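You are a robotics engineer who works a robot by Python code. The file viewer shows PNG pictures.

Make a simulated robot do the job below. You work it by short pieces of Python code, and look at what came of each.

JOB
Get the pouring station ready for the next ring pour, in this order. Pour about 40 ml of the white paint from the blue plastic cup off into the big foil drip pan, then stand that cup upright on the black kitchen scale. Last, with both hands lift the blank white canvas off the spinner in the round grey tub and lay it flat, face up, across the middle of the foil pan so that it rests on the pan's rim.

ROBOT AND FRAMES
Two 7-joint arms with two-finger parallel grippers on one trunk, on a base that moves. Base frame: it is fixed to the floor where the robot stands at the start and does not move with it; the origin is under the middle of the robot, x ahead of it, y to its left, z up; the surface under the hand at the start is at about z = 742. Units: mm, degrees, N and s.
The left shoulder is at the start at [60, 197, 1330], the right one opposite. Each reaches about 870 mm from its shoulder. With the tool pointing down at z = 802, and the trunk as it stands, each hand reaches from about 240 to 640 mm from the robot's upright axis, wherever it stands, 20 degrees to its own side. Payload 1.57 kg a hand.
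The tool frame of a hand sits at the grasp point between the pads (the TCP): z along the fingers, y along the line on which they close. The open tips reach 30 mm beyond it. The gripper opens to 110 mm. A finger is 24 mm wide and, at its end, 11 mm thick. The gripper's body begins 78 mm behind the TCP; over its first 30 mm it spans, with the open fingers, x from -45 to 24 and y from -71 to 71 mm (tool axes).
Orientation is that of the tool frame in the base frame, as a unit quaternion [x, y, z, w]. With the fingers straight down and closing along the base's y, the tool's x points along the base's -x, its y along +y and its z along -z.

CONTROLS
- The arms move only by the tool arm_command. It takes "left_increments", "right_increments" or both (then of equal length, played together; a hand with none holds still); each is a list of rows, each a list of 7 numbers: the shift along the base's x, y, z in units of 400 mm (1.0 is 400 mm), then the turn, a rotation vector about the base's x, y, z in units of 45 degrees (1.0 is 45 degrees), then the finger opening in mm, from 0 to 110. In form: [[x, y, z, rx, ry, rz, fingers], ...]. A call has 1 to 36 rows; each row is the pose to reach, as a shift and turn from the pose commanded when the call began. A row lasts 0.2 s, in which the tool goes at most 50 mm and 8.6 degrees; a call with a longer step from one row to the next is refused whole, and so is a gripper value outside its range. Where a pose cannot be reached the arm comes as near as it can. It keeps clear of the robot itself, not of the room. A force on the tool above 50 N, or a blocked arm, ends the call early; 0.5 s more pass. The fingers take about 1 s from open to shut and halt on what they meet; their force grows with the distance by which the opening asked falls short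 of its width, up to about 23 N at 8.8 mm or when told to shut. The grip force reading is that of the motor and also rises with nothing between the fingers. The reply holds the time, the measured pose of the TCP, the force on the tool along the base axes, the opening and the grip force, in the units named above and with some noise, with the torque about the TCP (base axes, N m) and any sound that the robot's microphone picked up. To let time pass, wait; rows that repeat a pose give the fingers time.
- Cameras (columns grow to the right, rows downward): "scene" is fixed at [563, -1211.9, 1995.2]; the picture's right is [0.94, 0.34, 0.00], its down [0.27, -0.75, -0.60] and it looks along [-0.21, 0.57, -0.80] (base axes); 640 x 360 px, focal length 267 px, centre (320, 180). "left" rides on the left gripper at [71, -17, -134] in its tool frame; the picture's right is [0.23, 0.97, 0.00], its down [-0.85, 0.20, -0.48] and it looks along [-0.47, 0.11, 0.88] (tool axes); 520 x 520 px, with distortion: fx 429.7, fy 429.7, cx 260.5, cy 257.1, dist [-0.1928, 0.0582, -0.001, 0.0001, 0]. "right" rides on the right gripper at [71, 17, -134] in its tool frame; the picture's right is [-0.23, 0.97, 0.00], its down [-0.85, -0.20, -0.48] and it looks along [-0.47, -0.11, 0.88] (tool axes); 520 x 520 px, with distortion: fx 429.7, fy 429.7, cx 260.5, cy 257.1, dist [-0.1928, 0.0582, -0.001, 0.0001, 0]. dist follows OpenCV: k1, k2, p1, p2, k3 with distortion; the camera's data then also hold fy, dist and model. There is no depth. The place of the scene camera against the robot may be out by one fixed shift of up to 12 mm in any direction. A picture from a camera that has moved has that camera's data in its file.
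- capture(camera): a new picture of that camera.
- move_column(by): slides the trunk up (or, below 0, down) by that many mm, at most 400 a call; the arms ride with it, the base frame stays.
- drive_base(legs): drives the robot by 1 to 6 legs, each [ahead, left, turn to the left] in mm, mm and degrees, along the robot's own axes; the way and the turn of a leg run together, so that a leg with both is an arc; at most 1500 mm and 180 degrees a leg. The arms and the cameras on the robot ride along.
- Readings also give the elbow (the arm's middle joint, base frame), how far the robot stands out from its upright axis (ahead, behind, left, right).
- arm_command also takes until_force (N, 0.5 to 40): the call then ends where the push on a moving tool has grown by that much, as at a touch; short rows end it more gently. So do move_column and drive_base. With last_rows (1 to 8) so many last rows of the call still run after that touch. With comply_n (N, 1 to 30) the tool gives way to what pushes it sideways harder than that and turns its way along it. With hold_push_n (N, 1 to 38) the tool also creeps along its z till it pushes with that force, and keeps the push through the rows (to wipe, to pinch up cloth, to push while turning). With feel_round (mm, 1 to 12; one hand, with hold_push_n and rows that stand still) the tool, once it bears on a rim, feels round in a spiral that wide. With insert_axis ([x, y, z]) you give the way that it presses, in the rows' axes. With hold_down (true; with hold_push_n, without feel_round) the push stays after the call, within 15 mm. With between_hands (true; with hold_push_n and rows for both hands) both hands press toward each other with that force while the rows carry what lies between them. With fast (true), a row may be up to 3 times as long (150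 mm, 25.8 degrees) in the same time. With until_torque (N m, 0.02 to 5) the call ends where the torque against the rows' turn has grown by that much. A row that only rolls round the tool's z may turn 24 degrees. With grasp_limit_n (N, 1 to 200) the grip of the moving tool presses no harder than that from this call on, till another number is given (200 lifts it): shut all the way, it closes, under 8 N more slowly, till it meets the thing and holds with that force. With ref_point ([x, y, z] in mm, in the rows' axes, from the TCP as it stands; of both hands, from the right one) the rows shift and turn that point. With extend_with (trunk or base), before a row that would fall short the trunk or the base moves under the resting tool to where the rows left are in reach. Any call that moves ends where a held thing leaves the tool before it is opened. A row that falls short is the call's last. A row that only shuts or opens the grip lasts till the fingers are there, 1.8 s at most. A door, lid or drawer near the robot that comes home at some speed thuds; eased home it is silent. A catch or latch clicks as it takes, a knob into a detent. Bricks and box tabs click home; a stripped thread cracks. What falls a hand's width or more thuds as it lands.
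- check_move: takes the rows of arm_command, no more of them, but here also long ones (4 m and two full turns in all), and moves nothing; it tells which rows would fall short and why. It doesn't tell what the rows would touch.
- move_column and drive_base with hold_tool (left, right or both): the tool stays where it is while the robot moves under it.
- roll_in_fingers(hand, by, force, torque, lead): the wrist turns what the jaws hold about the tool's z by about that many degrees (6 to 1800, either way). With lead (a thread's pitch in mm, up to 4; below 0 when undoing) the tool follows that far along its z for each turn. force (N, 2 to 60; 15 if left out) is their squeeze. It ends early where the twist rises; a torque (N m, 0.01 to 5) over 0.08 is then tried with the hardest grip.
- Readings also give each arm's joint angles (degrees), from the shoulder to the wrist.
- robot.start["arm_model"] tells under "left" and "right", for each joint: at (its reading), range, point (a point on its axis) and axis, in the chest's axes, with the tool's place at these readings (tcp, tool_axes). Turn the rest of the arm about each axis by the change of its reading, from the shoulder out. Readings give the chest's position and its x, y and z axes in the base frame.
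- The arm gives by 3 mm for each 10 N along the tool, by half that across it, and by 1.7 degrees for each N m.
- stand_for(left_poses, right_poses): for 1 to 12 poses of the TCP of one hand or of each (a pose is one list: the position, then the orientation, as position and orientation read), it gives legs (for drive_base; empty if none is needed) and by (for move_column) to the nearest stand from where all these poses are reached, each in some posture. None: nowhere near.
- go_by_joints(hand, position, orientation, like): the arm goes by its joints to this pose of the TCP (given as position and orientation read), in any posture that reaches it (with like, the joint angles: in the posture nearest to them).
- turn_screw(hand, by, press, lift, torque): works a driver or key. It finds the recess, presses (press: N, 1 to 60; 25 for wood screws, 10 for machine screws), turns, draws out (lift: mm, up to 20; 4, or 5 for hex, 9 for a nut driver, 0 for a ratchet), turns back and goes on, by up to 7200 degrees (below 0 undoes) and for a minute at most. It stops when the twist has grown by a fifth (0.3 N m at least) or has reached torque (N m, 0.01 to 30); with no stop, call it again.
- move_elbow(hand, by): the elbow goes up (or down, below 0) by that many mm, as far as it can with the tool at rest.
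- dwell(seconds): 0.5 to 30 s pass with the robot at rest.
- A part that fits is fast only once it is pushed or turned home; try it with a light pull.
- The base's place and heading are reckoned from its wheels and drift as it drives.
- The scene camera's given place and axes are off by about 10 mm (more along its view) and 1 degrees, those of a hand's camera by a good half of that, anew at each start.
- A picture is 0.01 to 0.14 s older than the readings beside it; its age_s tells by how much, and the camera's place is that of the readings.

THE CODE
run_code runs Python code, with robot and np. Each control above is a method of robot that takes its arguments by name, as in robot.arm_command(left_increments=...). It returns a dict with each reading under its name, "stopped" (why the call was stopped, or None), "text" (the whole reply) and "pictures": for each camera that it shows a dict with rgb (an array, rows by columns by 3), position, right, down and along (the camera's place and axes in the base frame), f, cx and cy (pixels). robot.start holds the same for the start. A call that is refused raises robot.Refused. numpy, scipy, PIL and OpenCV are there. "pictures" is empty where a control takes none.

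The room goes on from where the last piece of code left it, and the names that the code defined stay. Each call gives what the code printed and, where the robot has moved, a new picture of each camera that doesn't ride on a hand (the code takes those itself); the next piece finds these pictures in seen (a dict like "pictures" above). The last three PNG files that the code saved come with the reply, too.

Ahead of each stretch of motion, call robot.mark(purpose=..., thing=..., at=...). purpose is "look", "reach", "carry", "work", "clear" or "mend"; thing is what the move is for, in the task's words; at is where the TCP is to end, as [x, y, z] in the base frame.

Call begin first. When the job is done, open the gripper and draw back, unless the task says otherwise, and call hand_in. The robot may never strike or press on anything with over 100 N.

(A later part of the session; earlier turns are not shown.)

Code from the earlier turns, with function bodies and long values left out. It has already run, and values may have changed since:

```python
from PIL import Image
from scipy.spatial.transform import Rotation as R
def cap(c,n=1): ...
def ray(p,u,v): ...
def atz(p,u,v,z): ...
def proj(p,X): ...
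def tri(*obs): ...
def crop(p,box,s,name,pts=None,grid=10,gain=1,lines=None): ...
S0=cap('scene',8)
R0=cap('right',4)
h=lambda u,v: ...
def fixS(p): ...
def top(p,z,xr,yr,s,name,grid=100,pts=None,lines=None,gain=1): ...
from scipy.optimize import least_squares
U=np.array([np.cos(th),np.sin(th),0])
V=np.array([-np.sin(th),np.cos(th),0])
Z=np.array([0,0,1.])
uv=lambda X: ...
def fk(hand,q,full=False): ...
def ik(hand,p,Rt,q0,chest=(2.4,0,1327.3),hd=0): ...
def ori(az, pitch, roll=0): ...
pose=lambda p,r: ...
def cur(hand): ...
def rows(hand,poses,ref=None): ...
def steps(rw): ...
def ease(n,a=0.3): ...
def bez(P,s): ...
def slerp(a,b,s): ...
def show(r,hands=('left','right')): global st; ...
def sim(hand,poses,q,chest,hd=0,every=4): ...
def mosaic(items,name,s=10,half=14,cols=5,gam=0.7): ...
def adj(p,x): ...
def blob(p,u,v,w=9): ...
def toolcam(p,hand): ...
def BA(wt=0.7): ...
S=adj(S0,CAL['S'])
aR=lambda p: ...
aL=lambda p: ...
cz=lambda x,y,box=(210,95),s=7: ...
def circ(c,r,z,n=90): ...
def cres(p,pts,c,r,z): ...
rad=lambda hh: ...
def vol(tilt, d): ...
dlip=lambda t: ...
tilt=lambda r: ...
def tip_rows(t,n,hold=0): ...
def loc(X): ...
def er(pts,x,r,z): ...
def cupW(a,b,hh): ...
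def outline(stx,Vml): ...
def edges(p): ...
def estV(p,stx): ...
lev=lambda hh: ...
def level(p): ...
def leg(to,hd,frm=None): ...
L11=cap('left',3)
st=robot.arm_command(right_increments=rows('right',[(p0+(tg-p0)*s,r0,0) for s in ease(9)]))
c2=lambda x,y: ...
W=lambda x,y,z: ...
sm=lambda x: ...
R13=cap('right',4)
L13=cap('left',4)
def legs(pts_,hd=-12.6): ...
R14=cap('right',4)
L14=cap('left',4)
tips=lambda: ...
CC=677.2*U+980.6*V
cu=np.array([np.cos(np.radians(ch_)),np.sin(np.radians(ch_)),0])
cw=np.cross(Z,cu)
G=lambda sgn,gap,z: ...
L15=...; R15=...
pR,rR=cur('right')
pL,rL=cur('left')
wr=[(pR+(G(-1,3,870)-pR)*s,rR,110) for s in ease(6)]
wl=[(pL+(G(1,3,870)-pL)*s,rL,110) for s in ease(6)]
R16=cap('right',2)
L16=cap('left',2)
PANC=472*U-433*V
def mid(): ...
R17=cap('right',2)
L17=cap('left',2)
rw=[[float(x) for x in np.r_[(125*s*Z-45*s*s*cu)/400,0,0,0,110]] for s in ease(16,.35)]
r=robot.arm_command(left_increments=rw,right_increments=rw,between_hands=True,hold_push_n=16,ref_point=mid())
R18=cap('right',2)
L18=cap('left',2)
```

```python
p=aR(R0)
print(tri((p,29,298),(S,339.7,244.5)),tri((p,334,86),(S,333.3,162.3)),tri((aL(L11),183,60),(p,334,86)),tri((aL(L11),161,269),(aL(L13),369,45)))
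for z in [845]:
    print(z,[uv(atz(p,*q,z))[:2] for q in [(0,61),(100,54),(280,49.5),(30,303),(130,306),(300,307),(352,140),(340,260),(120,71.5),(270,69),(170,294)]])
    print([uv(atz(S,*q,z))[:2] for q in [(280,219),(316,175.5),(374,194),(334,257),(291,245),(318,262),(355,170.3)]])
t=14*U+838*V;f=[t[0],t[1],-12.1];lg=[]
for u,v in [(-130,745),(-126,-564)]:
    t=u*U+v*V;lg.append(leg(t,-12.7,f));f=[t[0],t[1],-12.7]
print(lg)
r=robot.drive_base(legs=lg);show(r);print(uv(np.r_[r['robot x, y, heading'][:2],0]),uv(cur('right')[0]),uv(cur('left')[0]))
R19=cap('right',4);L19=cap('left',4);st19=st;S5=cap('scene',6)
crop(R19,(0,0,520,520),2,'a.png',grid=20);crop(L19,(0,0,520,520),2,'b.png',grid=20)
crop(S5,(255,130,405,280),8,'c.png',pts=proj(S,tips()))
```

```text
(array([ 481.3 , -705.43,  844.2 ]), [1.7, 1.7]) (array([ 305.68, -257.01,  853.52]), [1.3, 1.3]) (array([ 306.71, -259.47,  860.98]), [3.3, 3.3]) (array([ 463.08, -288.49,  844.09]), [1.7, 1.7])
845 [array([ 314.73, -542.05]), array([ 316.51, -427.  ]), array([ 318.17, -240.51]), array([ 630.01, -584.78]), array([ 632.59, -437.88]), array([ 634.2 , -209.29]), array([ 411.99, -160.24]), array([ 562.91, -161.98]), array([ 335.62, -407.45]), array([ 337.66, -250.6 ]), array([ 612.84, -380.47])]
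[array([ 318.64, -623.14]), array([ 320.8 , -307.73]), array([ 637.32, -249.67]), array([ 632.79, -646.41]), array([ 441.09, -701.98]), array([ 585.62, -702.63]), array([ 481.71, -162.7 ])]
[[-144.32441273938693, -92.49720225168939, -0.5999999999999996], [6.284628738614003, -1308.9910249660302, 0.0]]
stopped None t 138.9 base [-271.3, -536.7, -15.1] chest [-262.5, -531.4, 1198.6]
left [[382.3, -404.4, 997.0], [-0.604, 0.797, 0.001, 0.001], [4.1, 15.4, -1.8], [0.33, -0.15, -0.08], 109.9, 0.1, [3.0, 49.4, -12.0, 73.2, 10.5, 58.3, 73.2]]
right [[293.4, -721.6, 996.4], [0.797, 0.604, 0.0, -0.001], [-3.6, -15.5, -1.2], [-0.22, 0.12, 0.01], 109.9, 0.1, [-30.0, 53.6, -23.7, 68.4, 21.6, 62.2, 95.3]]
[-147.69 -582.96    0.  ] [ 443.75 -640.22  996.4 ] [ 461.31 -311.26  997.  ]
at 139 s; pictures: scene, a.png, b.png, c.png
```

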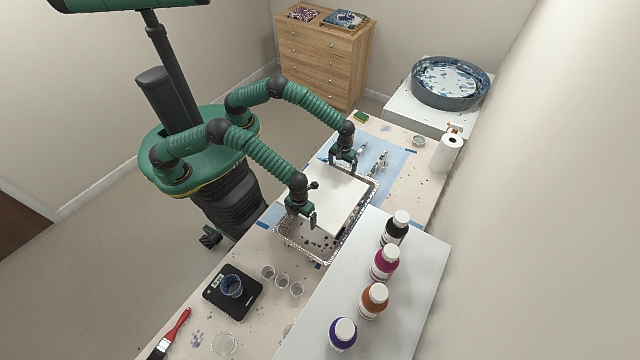

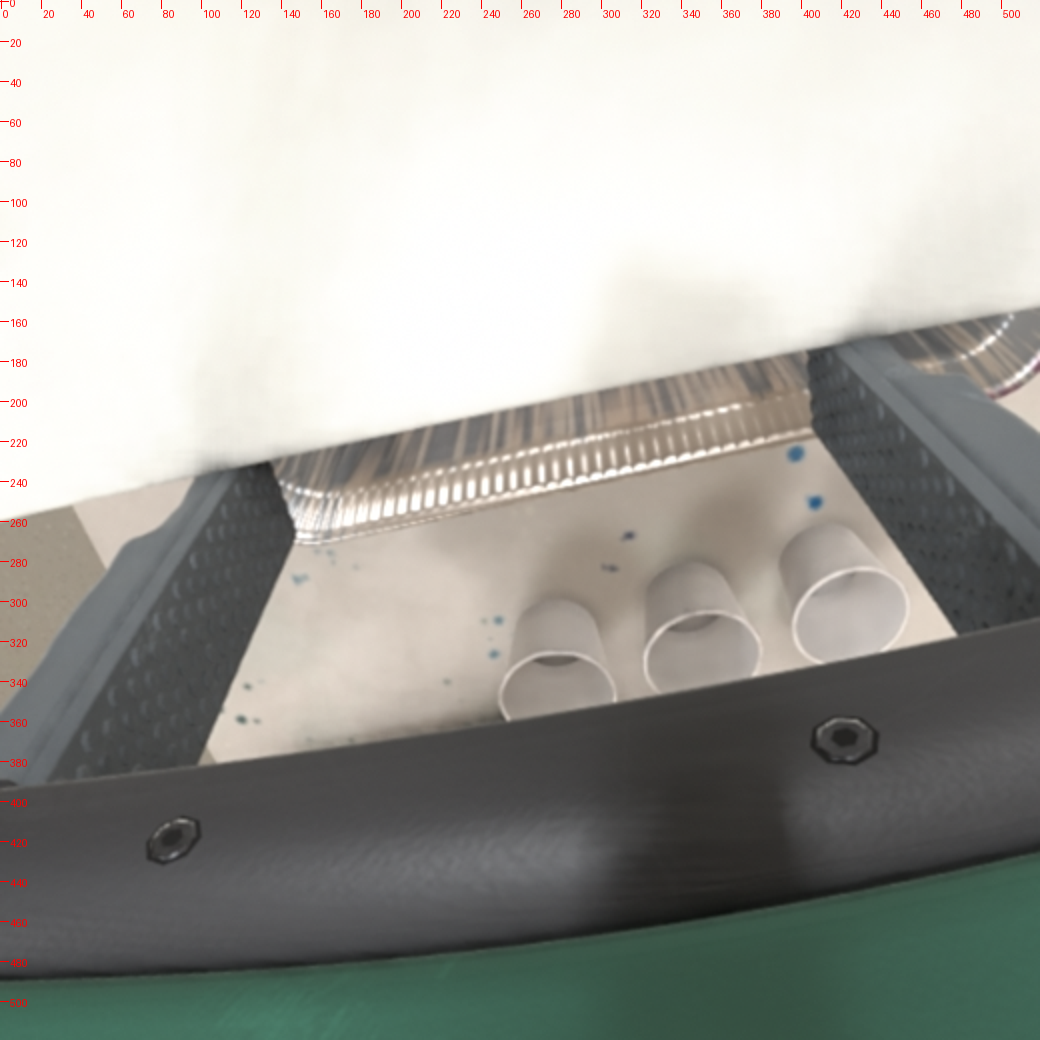

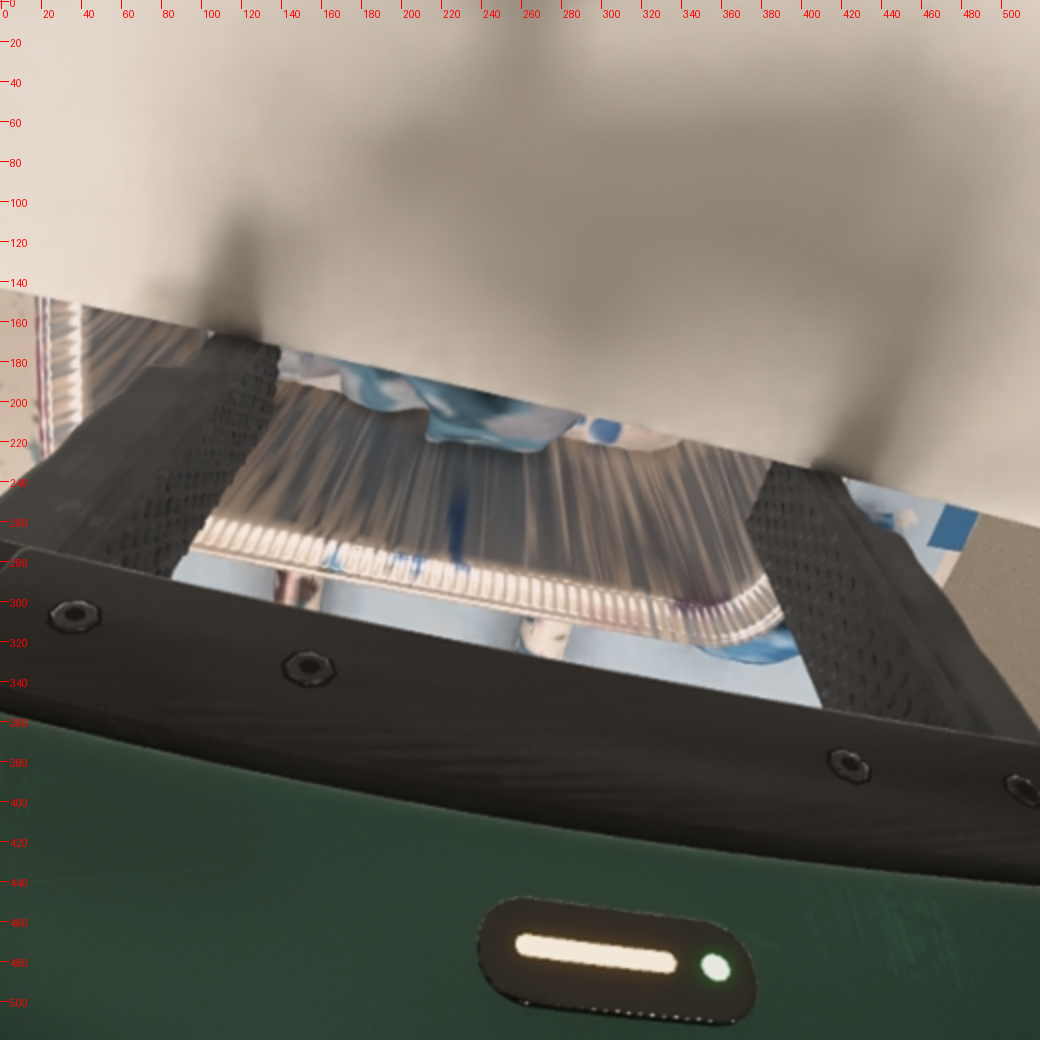

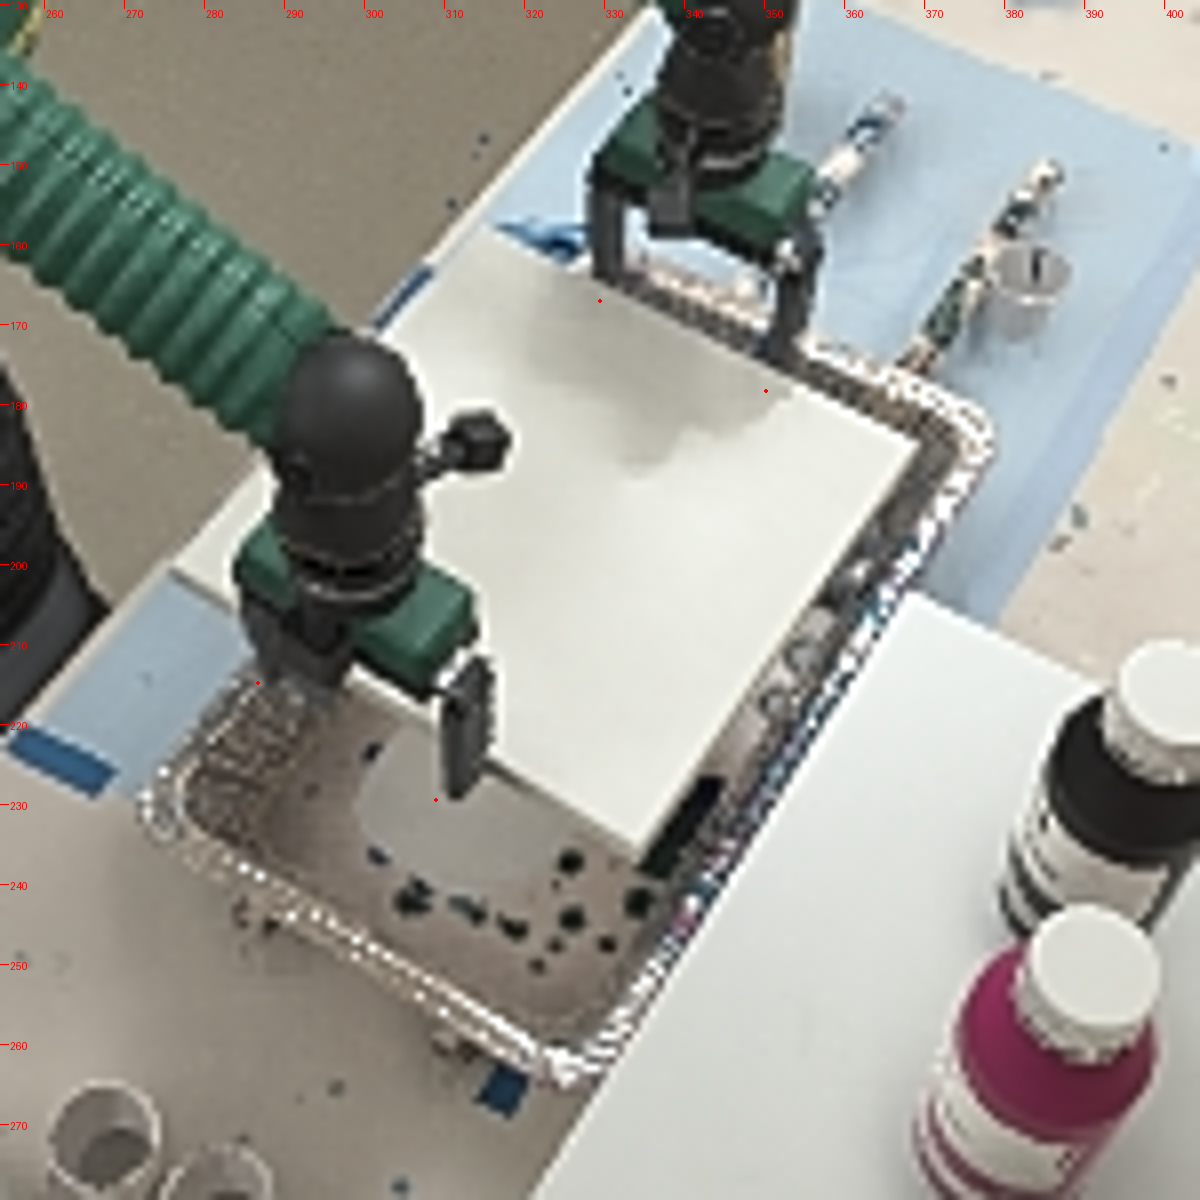

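```python
c4=lambda x,y:cz(x,y,(0,30),4)
sets=[[(aR(R0),[c4(*q) for q in [(5,128),(400,98),(800,82),(1200,82),(1330,87),(1395,125),(1422,200),(1405,450),(1375,760),(1345,1020),(1315,1080),(1230,1114),(900,1110),(560,1106),(100,1097)]])],
 [(aR(R13),[h(*q) for q in [(648,10),(675,180),(700,350),(722,520),(733,600),(722,645),(680,671),(500,700),(220,742),(3,478),(60,590)]]),(aL(L13),[h(*q) for q in [(447,5),(465,38),(500,57),(650,95),(850,157),(1030,216)]]),(aL(L11),[h(*q) for q in [(398,5),(426,50),(433,105),(395,300),(338,605)]])],
 [(aR(R19),[h(*q) for q in [(300,543),(340,542),(500,507),(650,472),(810,436),(992,402),(1018,389),(1038,368)]]),(aL(L19),[h(*q) for q in [(35,300),(35,380),(38,460),(195,553),(350,585),(500,613),(650,640),(715,648),(755,640),(782,624)]])]]
def rr(X,pz,a,b,rc):
    c,s_=np.cos(np.radians(pz[2])),np.sin(np.radians(pz[2]));d=X[:2]-pz[:2];q=np.abs([d[0]*c+d[1]*s_,-d[0]*s_+d[1]*c])-[a-rc,b-rc]
    return np.linalg.norm(np.maximum(q,0))+min(q.max(),0)-rc
def f(x): return np.array([rr(atz(p,*q,x[3]),x[4+3*i:7+3*i],*x[:3]) for i,s_ in enumerate(sets) for p,qs in s_ for q in qs])
s=least_squares(f,[158,271,40,845]+[370,-525,-13]*3,loss='soft_l1');print(s.x,s.fun.round(1));PX=s.x
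pR,rR=cur('right');pL,rL=cur('left');w_=(pL-pR);w_[2]=0;w_/=np.linalg.norm(w_);u_=np.cross(w_,Z);yaw=np.degrees(np.arctan2(u_[1],u_[0]))
cc=(pR+pL)/2+6*u_;dl=np.r_[PX[10:12]-cc[:2],0];print('canvas',cc,yaw,'shift u,v',dl@u_,dl@w_,'turn',PX[12]-yaw)
c8=lambda x,y:cz(x,y,(255,130),8)
for z in [978,984]:
    C=np.array([atz(S,*c8(*q),z) for q in [(485,228),(922,440),(638,857),(170,563)]]);print(z,uv(C.mean(0)),np.linalg.norm(C-np.roll(C,-1,0),axis=1),[uv(c)[:2] for c in C])
print(uv(np.r_[PX[4:6],0]))
def rrpts(pz,a,b,rc,z):
    o=[]
    for k,(sx,sy) in enumerate([(1,1),(-1,1),(-1,-1),(1,-1)]):
        for t in np.radians(np.linspace(0,90,8)+90*k):o.append([sx*(a-rc)+rc*np.cos(t),sy*(b-rc)+rc*np.sin(t),z])
    o=np.array(o+[o[0]]);o=np.vstack([np.linspace(o[i],o[i+1],8) for i in range(len(o)-1)])
    return R.from_euler('z',pz[2],degrees=True).apply(o)+[pz[0],pz[1],0]
O=rrpts(PX[10:13],*PX[:4])
crop(R19,(0,120,520,400),3,'a.png',grid=20,pts=proj(aR(R19),O[(O-cc)@w_<-100]));crop(L19,(0,120,520,400),3,'b.png',grid=20,pts=proj(aL(L19),O[(O-cc)@w_>100]))
```

```text
[ 157.78  269.23   31.98  846.46  368.26 -525.21  -13.2   371.92 -532.4
  -12.95  365.74 -540.4   -14.74] [-0.2 -0.2 -0.2 -0.1  0.1  0.4 -0.2  0.6  0.4 -0.4 -1.4  0.7 -0.5 -0.4
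  0.4  1.   0.3 -0.1 -0.6 -0.1  1.3  2.2 -0.1 -1.6 -0.8  0.7 -2.6  0.2
  1.2  1.1  2.1  1.2  0.9 -0.4 -0.9 -1.  -2.6 -1.5  0.4  0.3 -0.8 -1.4
  0.8  0.8 -0.1 -0.9  0.1  0.6 -1.  -0.   0.2  0.5 -0.5 -0.2  0.9]
canvas [ 343.63 -564.62  996.7 ] -15.656315319919262 shift u,v 14.751941251285071 29.28491539702842 turn 0.9173712842960224
978 [ 461.4  -458.84  978.  ] [303.95 314.36 310.   303.62] [array([ 314.21, -303.3 ]), array([ 618.14, -305.55]), array([ 611.49, -619.84]), array([ 301.77, -606.67])]
984 [ 463.5  -462.38  984.  ] [302.13 312.48 308.14 301.8 ] [array([ 317.19, -307.78]), array([ 619.31, -310.01]), array([ 612.69, -622.41]), array([ 304.83, -609.33])]
[ 473.96 -432.23    0.  ]
at 139 s; pictures: a.png, b.png
```

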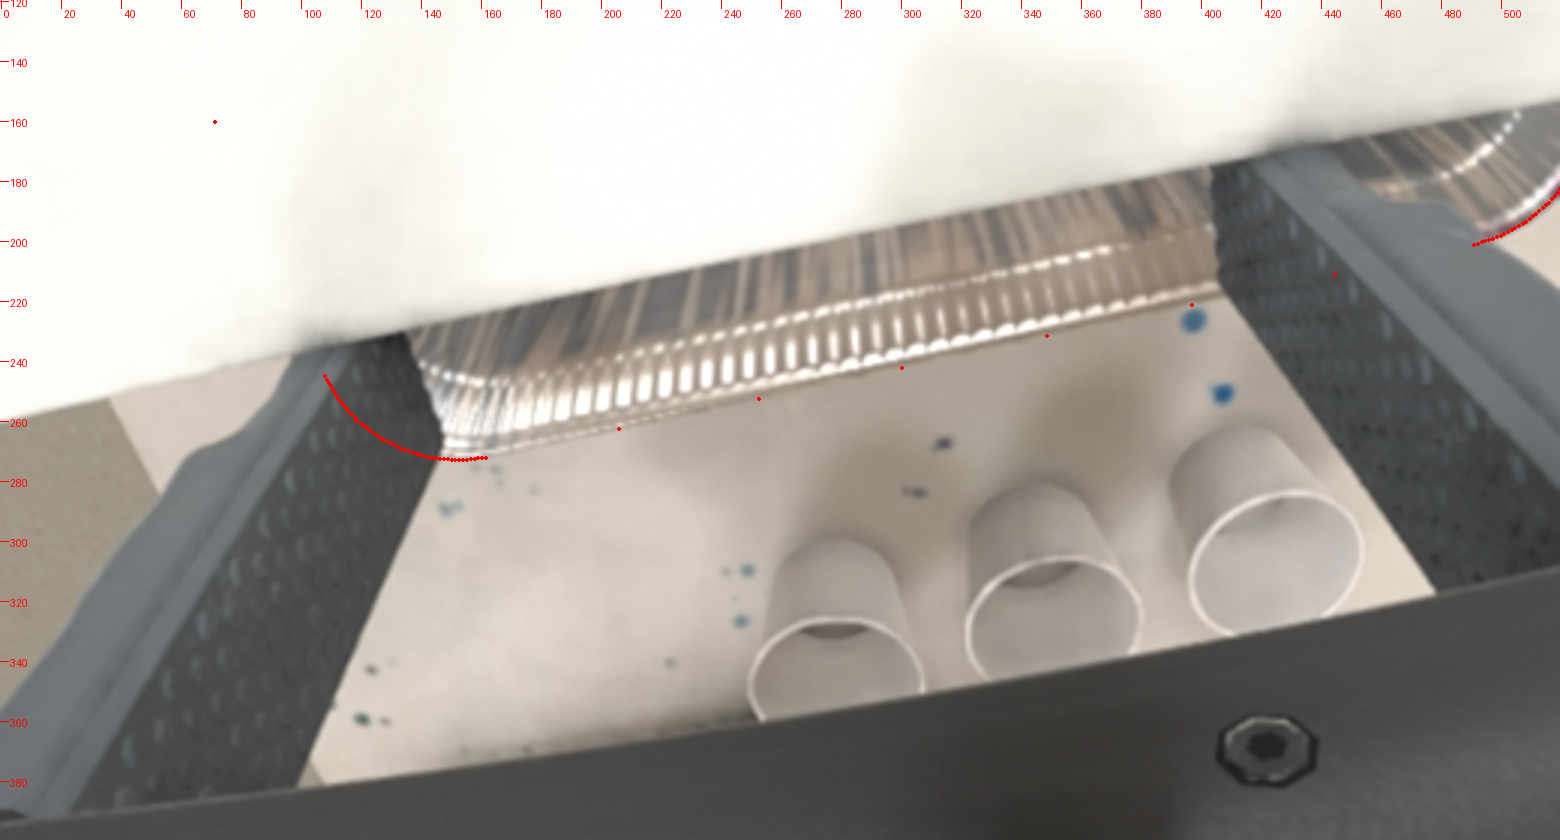

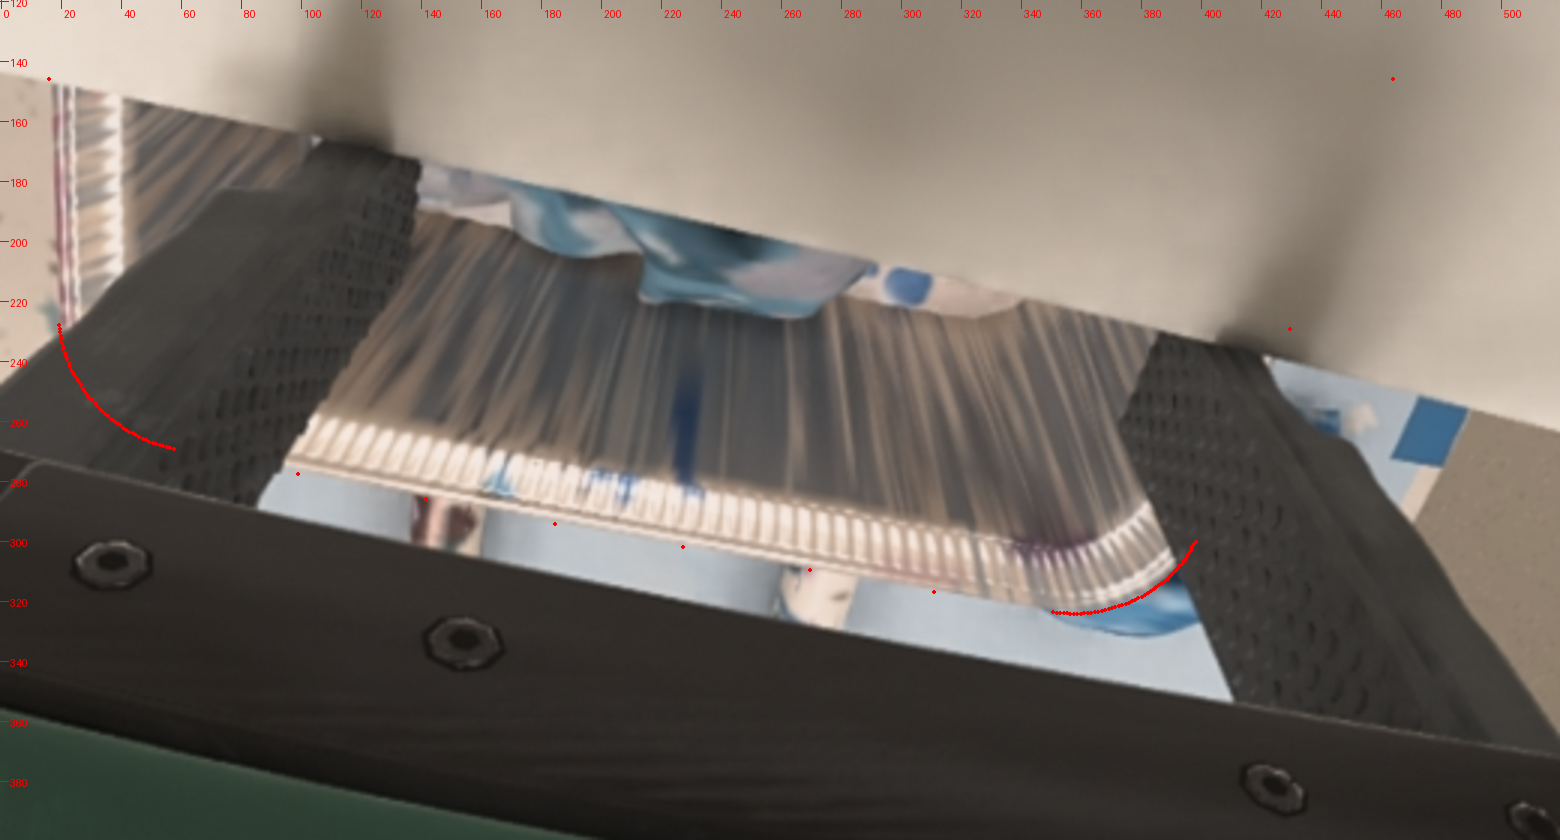

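```python
d=13.5*u_+29*w_;dz=892-cc[2]
robot.mark(purpose='carry',thing='blank white canvas onto the rim of the foil pan',at=[float(x) for x in np.r_[(pR+d)[:2],878]])
rw=[]
for s in ease(14,.35):
    k=s*(2-s);rw.append([float(x) for x in np.r_[(d*k+dz*s*Z)/400,0,0,1.0*k/45,110]])
r=robot.arm_command(left_increments=rw,right_increments=rw,between_hands=True,hold_push_n=16,ref_point=mid());show(r)
def canv():
    pR,rR=cur('right');pL,rL=cur('left');w_=(pL-pR);w_[2]=0;w_/=np.linalg.norm(w_);u_=np.cross(w_,Z);yaw=np.degrees(np.arctan2(u_[1],u_[0]))
    cc=(pR+pL)/2+6*u_;dl=np.r_[PX[10:12]-cc[:2],0];print('canvas',cc,yaw,'shift u,v',dl@u_,dl@w_,'turn',PX[12]-yaw);return u_,w_
u_,w_=canv()
R20=cap('right',3);L20=cap('left',3);st20=st;S6=cap('scene',8)
crop(R20,(0,0,520,520),2,'a.png',grid=20);crop(L20,(0,0,520,520),2,'b.png',grid=20)
def sqw(z): return R.from_euler('z',PX[6],degrees=True).apply([[a*152.5,b*152.5,z] for a,b in [(1,1),(-1,1),(-1,-1),(1,-1),(1,1)]])+[PX[4],PX[5],0]
crop(S6,(255,130,405,280),8,'c.png',pts=proj(S,sqw(878)))
```

```text
stopped None t 142.1 base [-271.2, -536.7, -15.1] chest [-262.1, -531.2, 1198.6]
left [[401.3, -380.6, 892.2], [-0.61, 0.792, 0.001, 0.0], [4.8, 15.7, -1.7], [0.4, -0.16, 0.0], 109.9, 0.1, [6.8, 63.9, -10.9, 66.0, 12.5, 51.1, 70.9]]
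right [[317.0, -698.1, 892.1], [0.792, 0.61, -0.001, -0.002], [-4.2, -16.0, -1.4], [-0.31, 0.11, 0.03], 109.9, 0.0, [-28.8, 69.5, -20.9, 56.9, 23.6, 57.2, 97.5]]
left joints allow a turn about the tool's z of [280.0, -120.0]
right joints allow a turn about the tool's z of [0.0, -300.0]
canvas [ 364.95 -540.89  892.15] -14.869624001060078 shift u,v 0.6344265173201326 0.6732024024481598 turn 0.13067996543683869
at 142 s; pictures: scene, a.png, b.png, c.png
```

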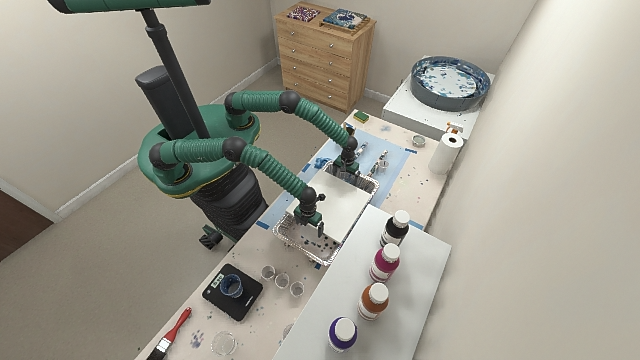

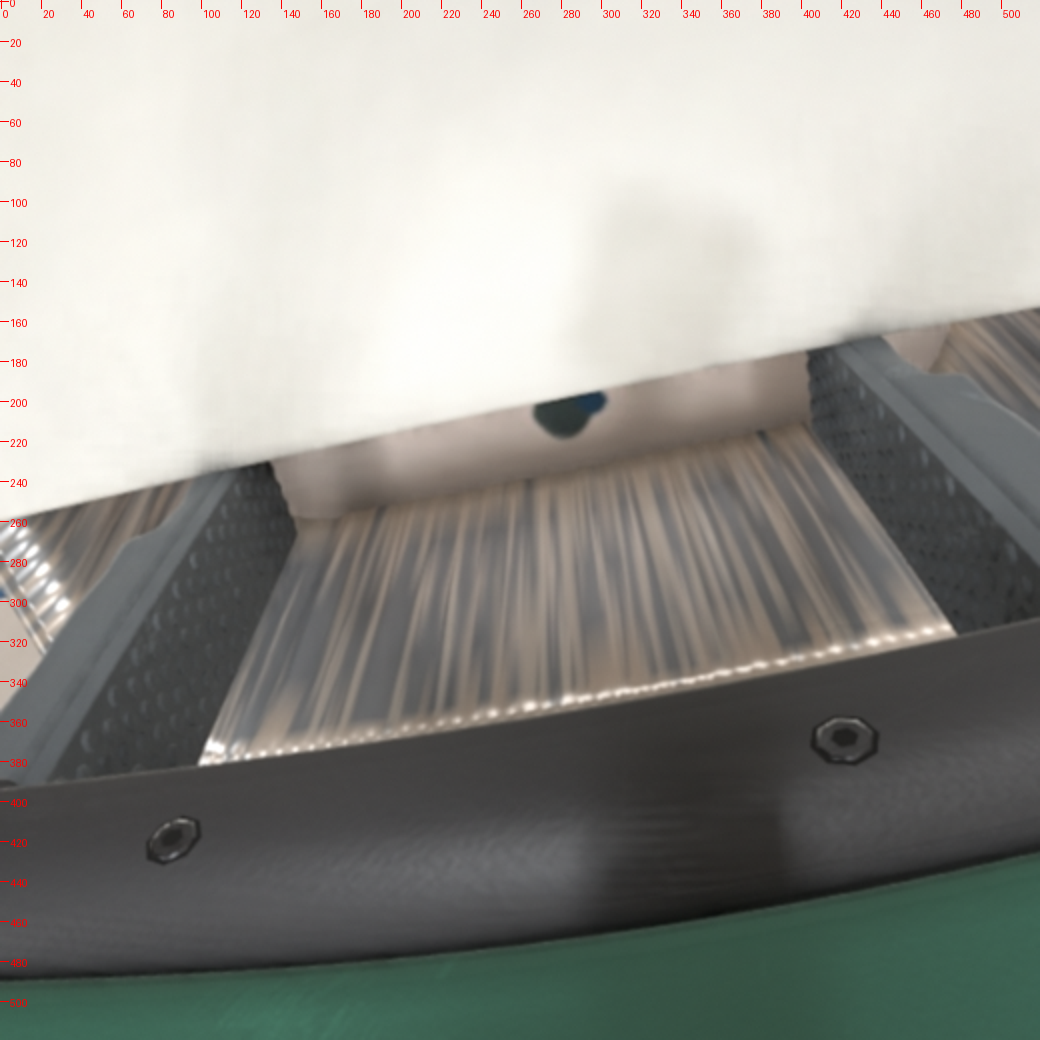

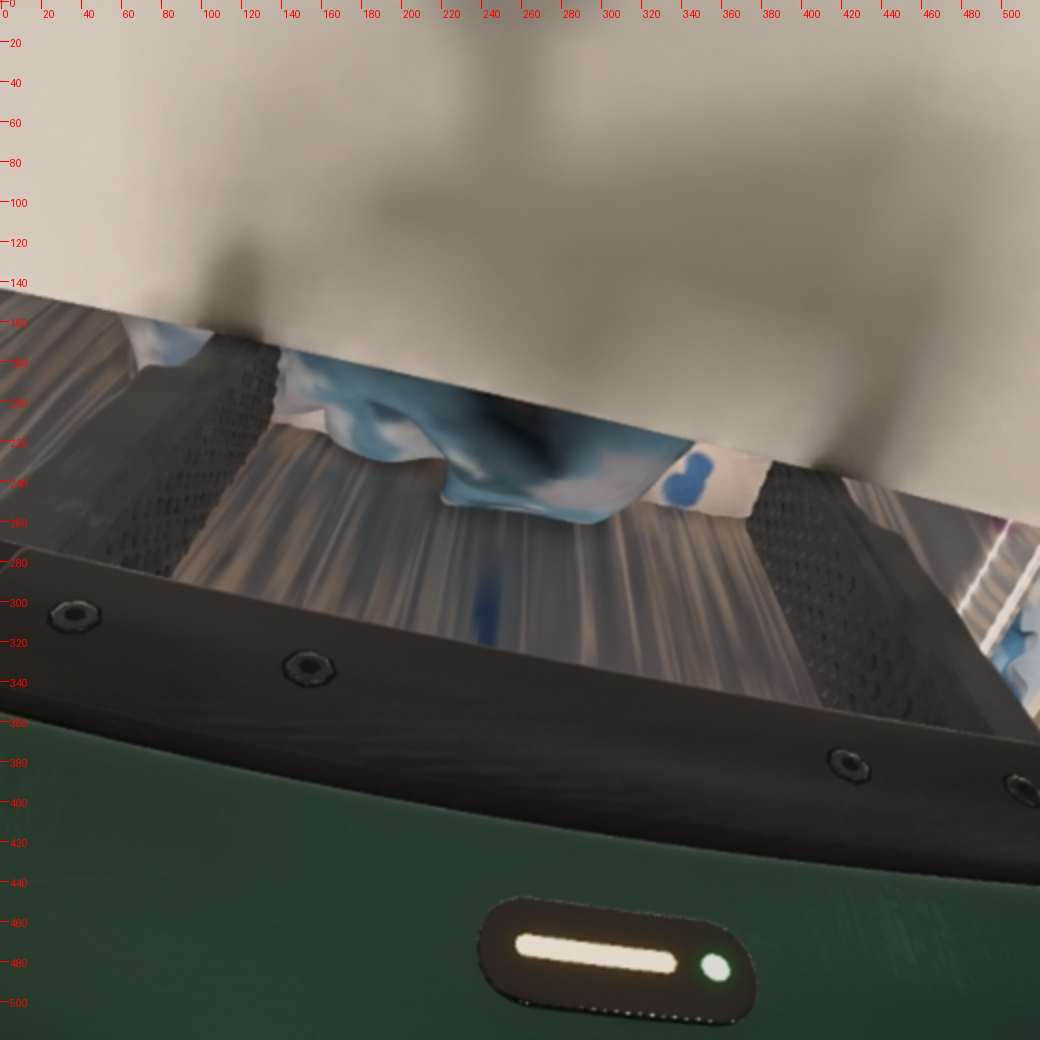

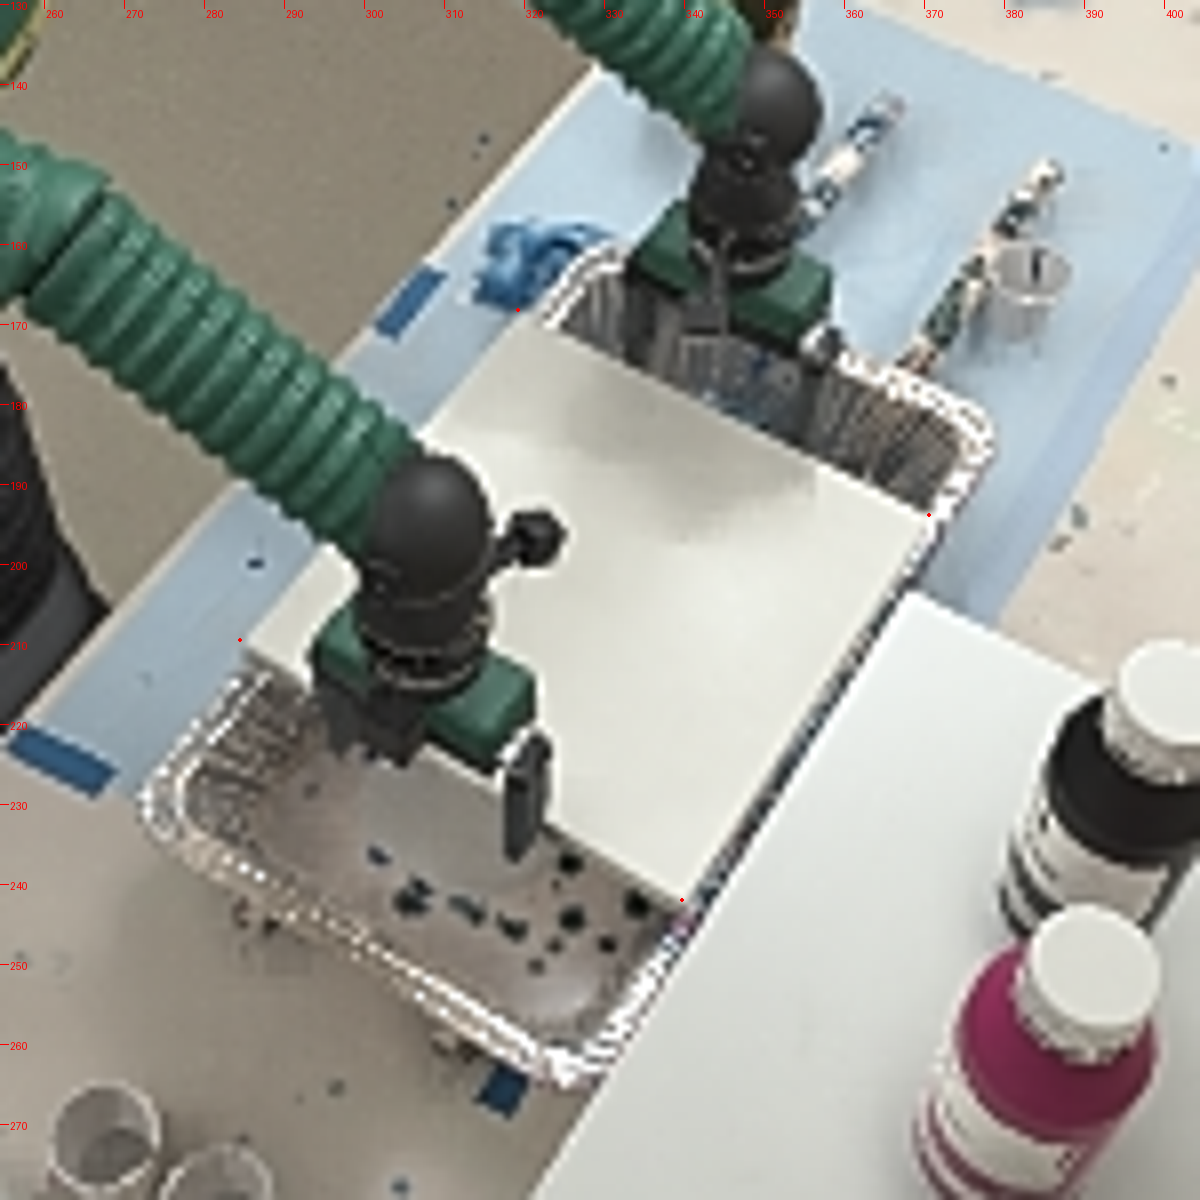

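```python
cc=(cur('left')[0]+cur('right')[0])/2+6*u_
for z in [842,846,850]: print(z,[round((atz(p,*h(*q),z)-cc)@u_,1) for p,q in [(aR(R20),(10,590)),(aR(R20),(46,654)),(aR(R20),(48,555)),(aL(L20),(1038,565)),(aL(L20),(986,660)),(aL(L20),(985,565))]])
rw=[[0,0,-1.5*i/400,0,0,0,110] for i in range(1,15)]
try:
    r=robot.arm_command(left_increments=rw,right_increments=rw,between_hands=True,hold_push_n=16,ref_point=mid(),until_force=2.5);show(r)
except robot.Refused as e: print(e)
u_,w_=canv()
R21=cap('right',2);L21=cap('left',2);S7=cap('scene',6)
crop(R21,(0,0,520,520),2,'a.png',grid=20);crop(L21,(0,0,520,520),2,'b.png',grid=20)
crop(S7,(255,130,405,280),8,'c.png',pts=proj(S,sqw(863)))
```

```text
842 [np.float64(-156.6), np.float64(-157.2), np.float64(-139.6), np.float64(-158.3), np.float64(-160.1), np.float64(-141.9)]
846 [np.float64(-153.0), np.float64(-153.5), np.float64(-136.3), np.float64(-154.8), np.float64(-156.5), np.float64(-138.7)]
850 [np.float64(-149.4), np.float64(-149.9), np.float64(-133.1), np.float64(-151.2), np.float64(-152.9), np.float64(-135.5)]
stopped stopped in row 11 (right hand): the force on the tool changed by as much as was asked; the commanded pose now lies on the row's line, as far along as the tool got t 144.8 base [-271.2, -536.7, -15.1] chest [-262.5, -531.1, 1198.6]
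left [[402.3, -380.2, 878.3], [-0.609, 0.793, 0.002, 0.0], [0.0, 0.6, -1.1], [0.0, -0.01, 0.02], 109.9, 0.0, [6.8, 65.8, -10.9, 65.1, 12.7, 50.1, 70.8]]
right [[315.4, -698.1, 877.4], [0.793, 0.609, -0.002, -0.002], [-0.2, -1.0, -0.3], [-0.02, -0.03, 0.01], 110.0, 0.1, [-28.7, 71.3, -20.7, 55.9, 23.8, 56.5, 97.7]]
left joints allow a turn about the tool's z of [280.0, -120.0]
right joints allow a turn about the tool's z of [0.0, -300.0]
stopped in row 11 (right hand) the force on the tool changed by as much as was asked; the commanded pose now lies on the row's line, as far along as the tool got
canvas [ 364.64 -540.73  877.85] -15.288664237581395 shift u,v 0.9714448962640909 0.6078884603559345 turn 0.5497202019581557
at 145 s; pictures: scene, a.png, b.png, c.png
```

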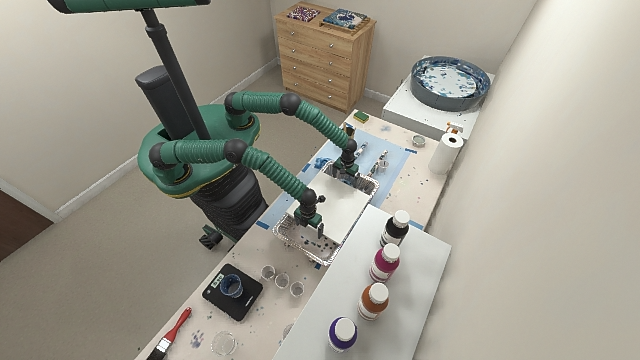

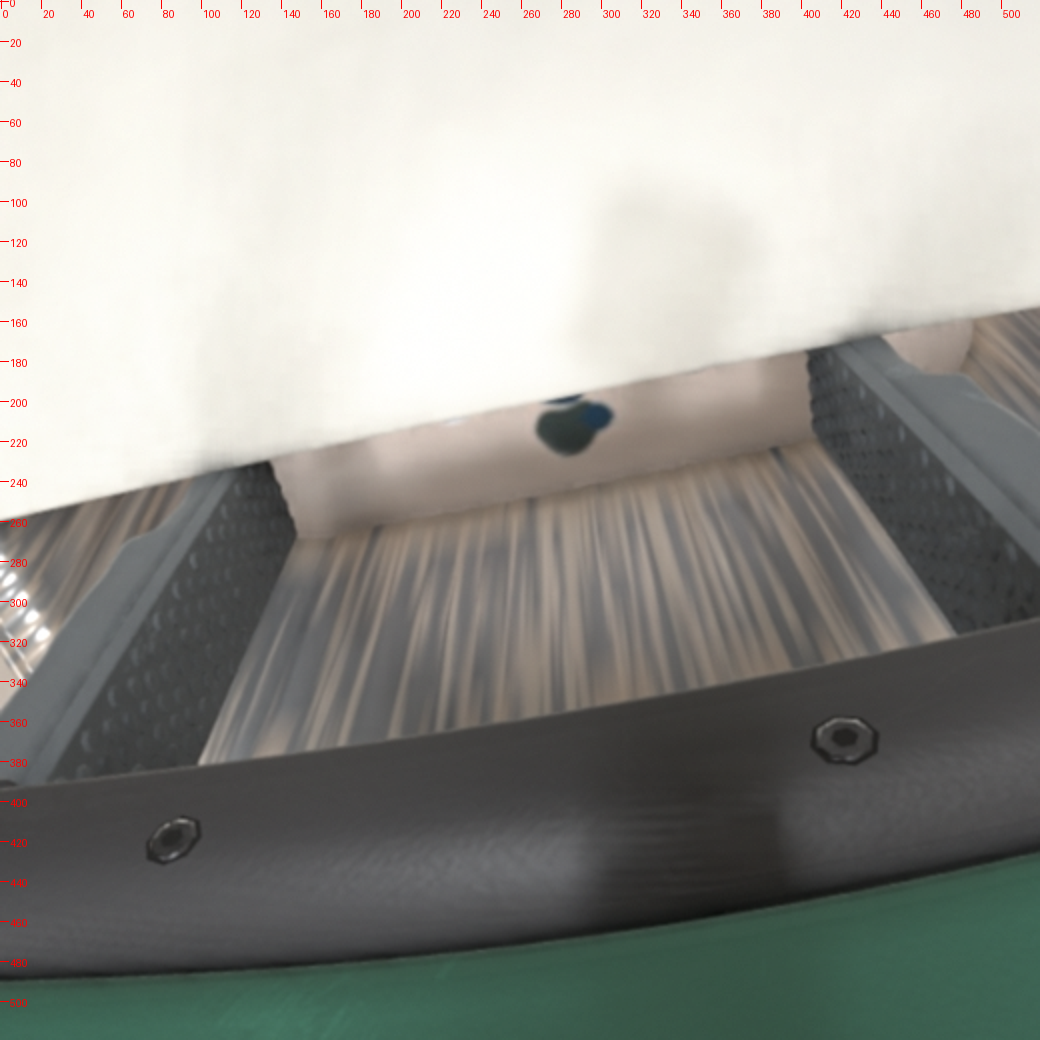

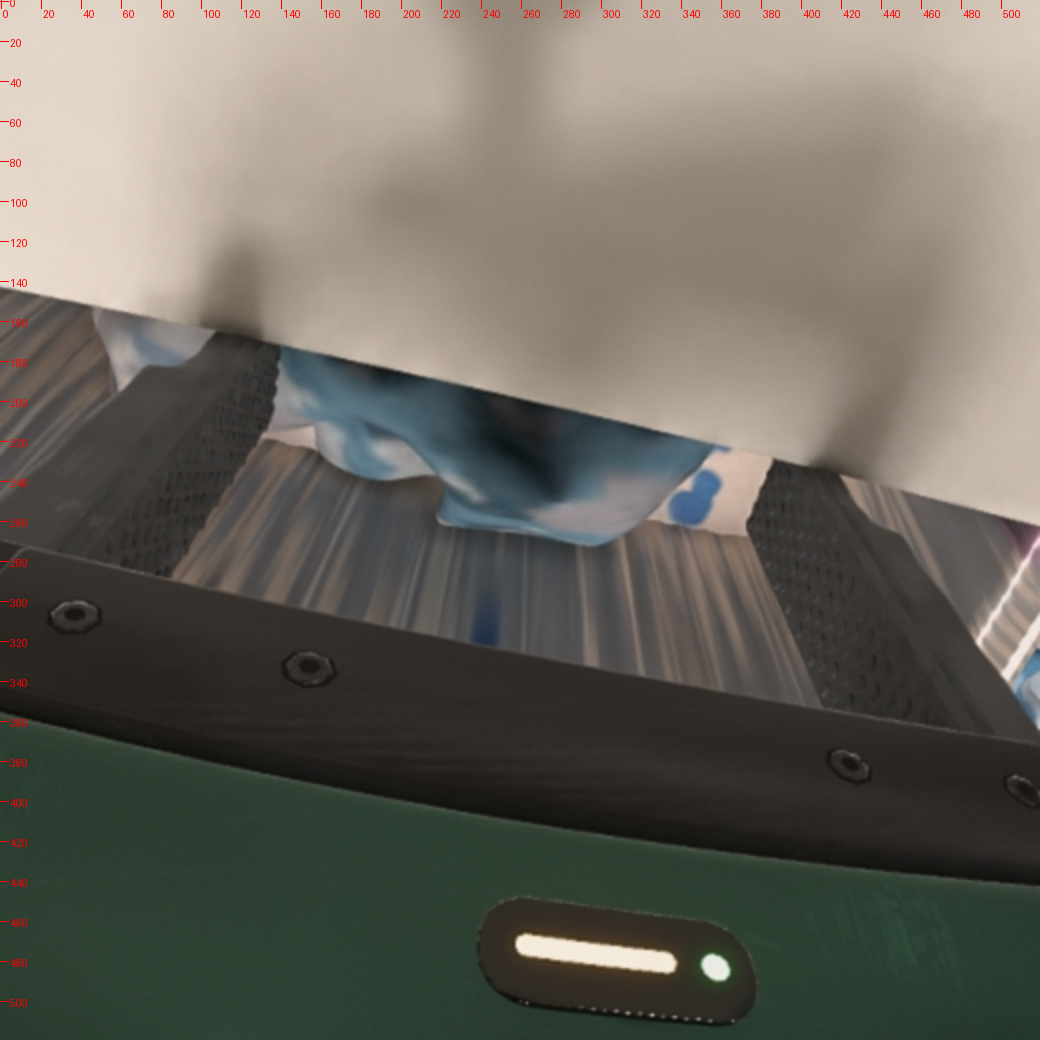

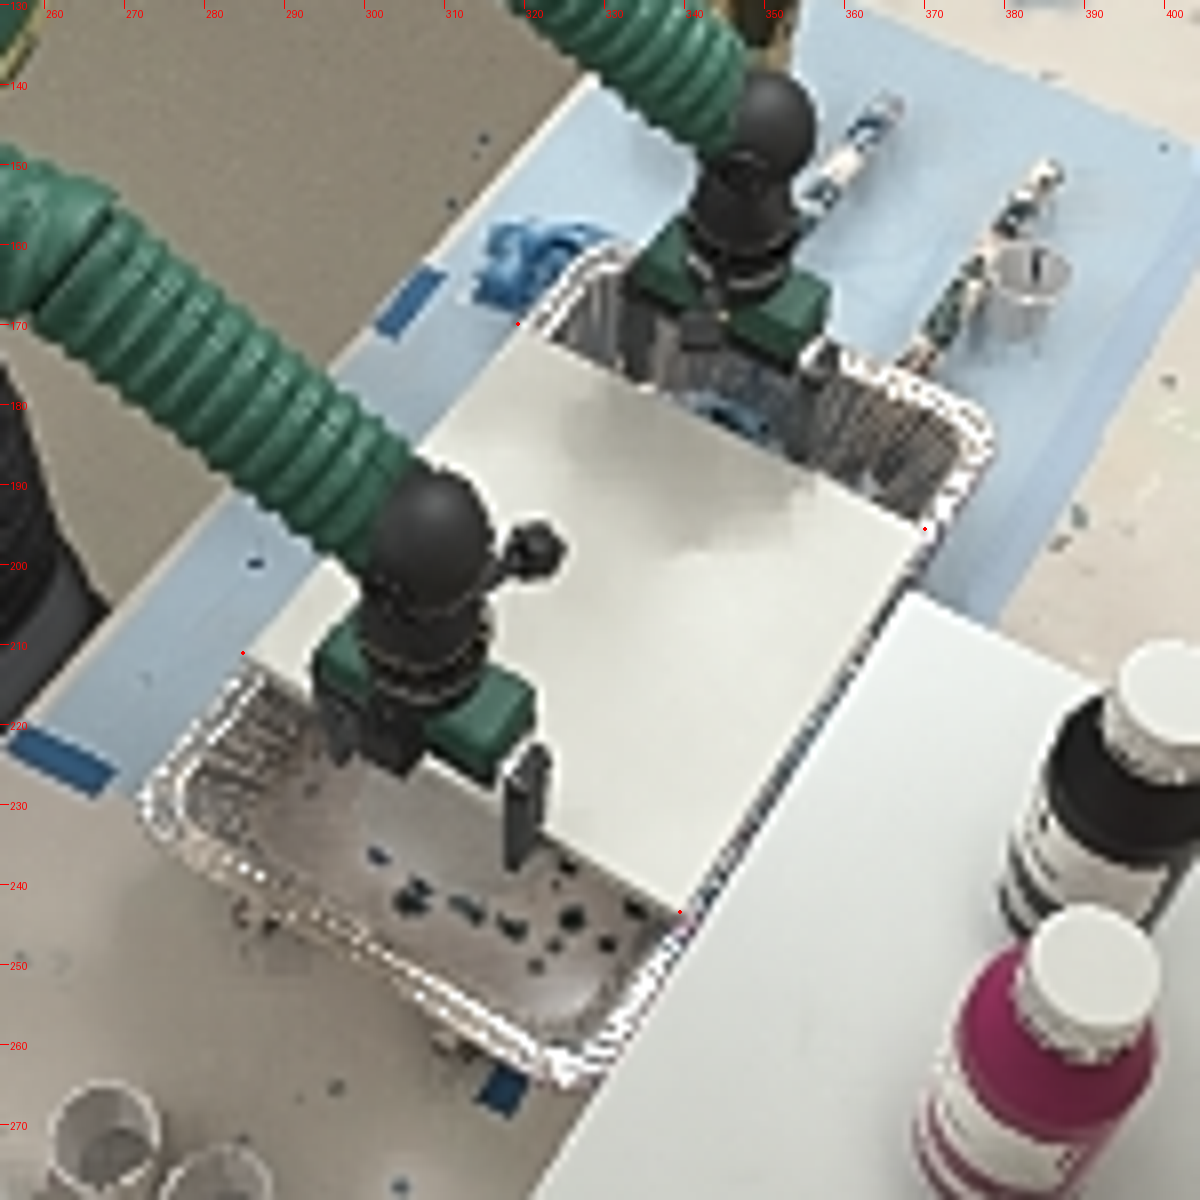

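```python
pR,rR=cur('right');pL,rL=cur('left')
off=lambda sg,s:bez([0*Z,sg*35*w_,sg*35*w_+20*Z,sg*35*w_+190*Z],s)
robot.mark(purpose='clear',thing='blank white canvas',at=[float(x) for x in pR+off(-1,1)])
E_=ease(14,.35)
rwR=rows('right',[(pR+off(-1,s),rR,110) for s in E_]);rwL=rows('left',[(pL+off(1,s),rL,110) for s in E_]);print(steps(rwR))
show(robot.arm_command(left_increments=rwL,right_increments=rwR))
R22=cap('right',3);L22=cap('left',3);S8=cap('scene',8)
crop(R22,(0,0,520,520),2,'a.png',grid=20);crop(L22,(0,0,520,520),2,'b.png',grid=20)
Image.fromarray(np.hstack([S0['rgb'][40:360,130:500],S8['rgb'][40:360,130:500]])).resize((1850,800),Image.BICUBIC).save('c.png')
```

```text
(np.float64(32.67597607505056), np.float64(0.0))
stopped None t 148.1 base [-271.3, -536.7, -15.1] chest [-262.8, -531.2, 1198.6]
left [[409.8, -346.7, 1070.6], [-0.609, 0.793, 0.001, -0.001], [0.0, -0.5, -0.1], [0.02, 0.04, 0.01], 109.9, 0.0, [9.6, 49.8, -13.3, 58.3, 10.5, 72.8, 69.0]]
right [[307.3, -733.3, 1067.8], [0.793, 0.609, 0.0, -0.002], [-0.2, 0.2, 0.2], [-0.02, -0.01, -0.01], 109.9, 0.1, [-27.1, 51.4, -23.7, 58.3, 19.3, 73.8, 95.8]]
left joints allow a turn about the tool's z of [260.0, -110.0]
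right joints allow a turn about the tool's z of [30.0, -290.0]
at 148 s; pictures: scene, a.png, b.png, c.png
```

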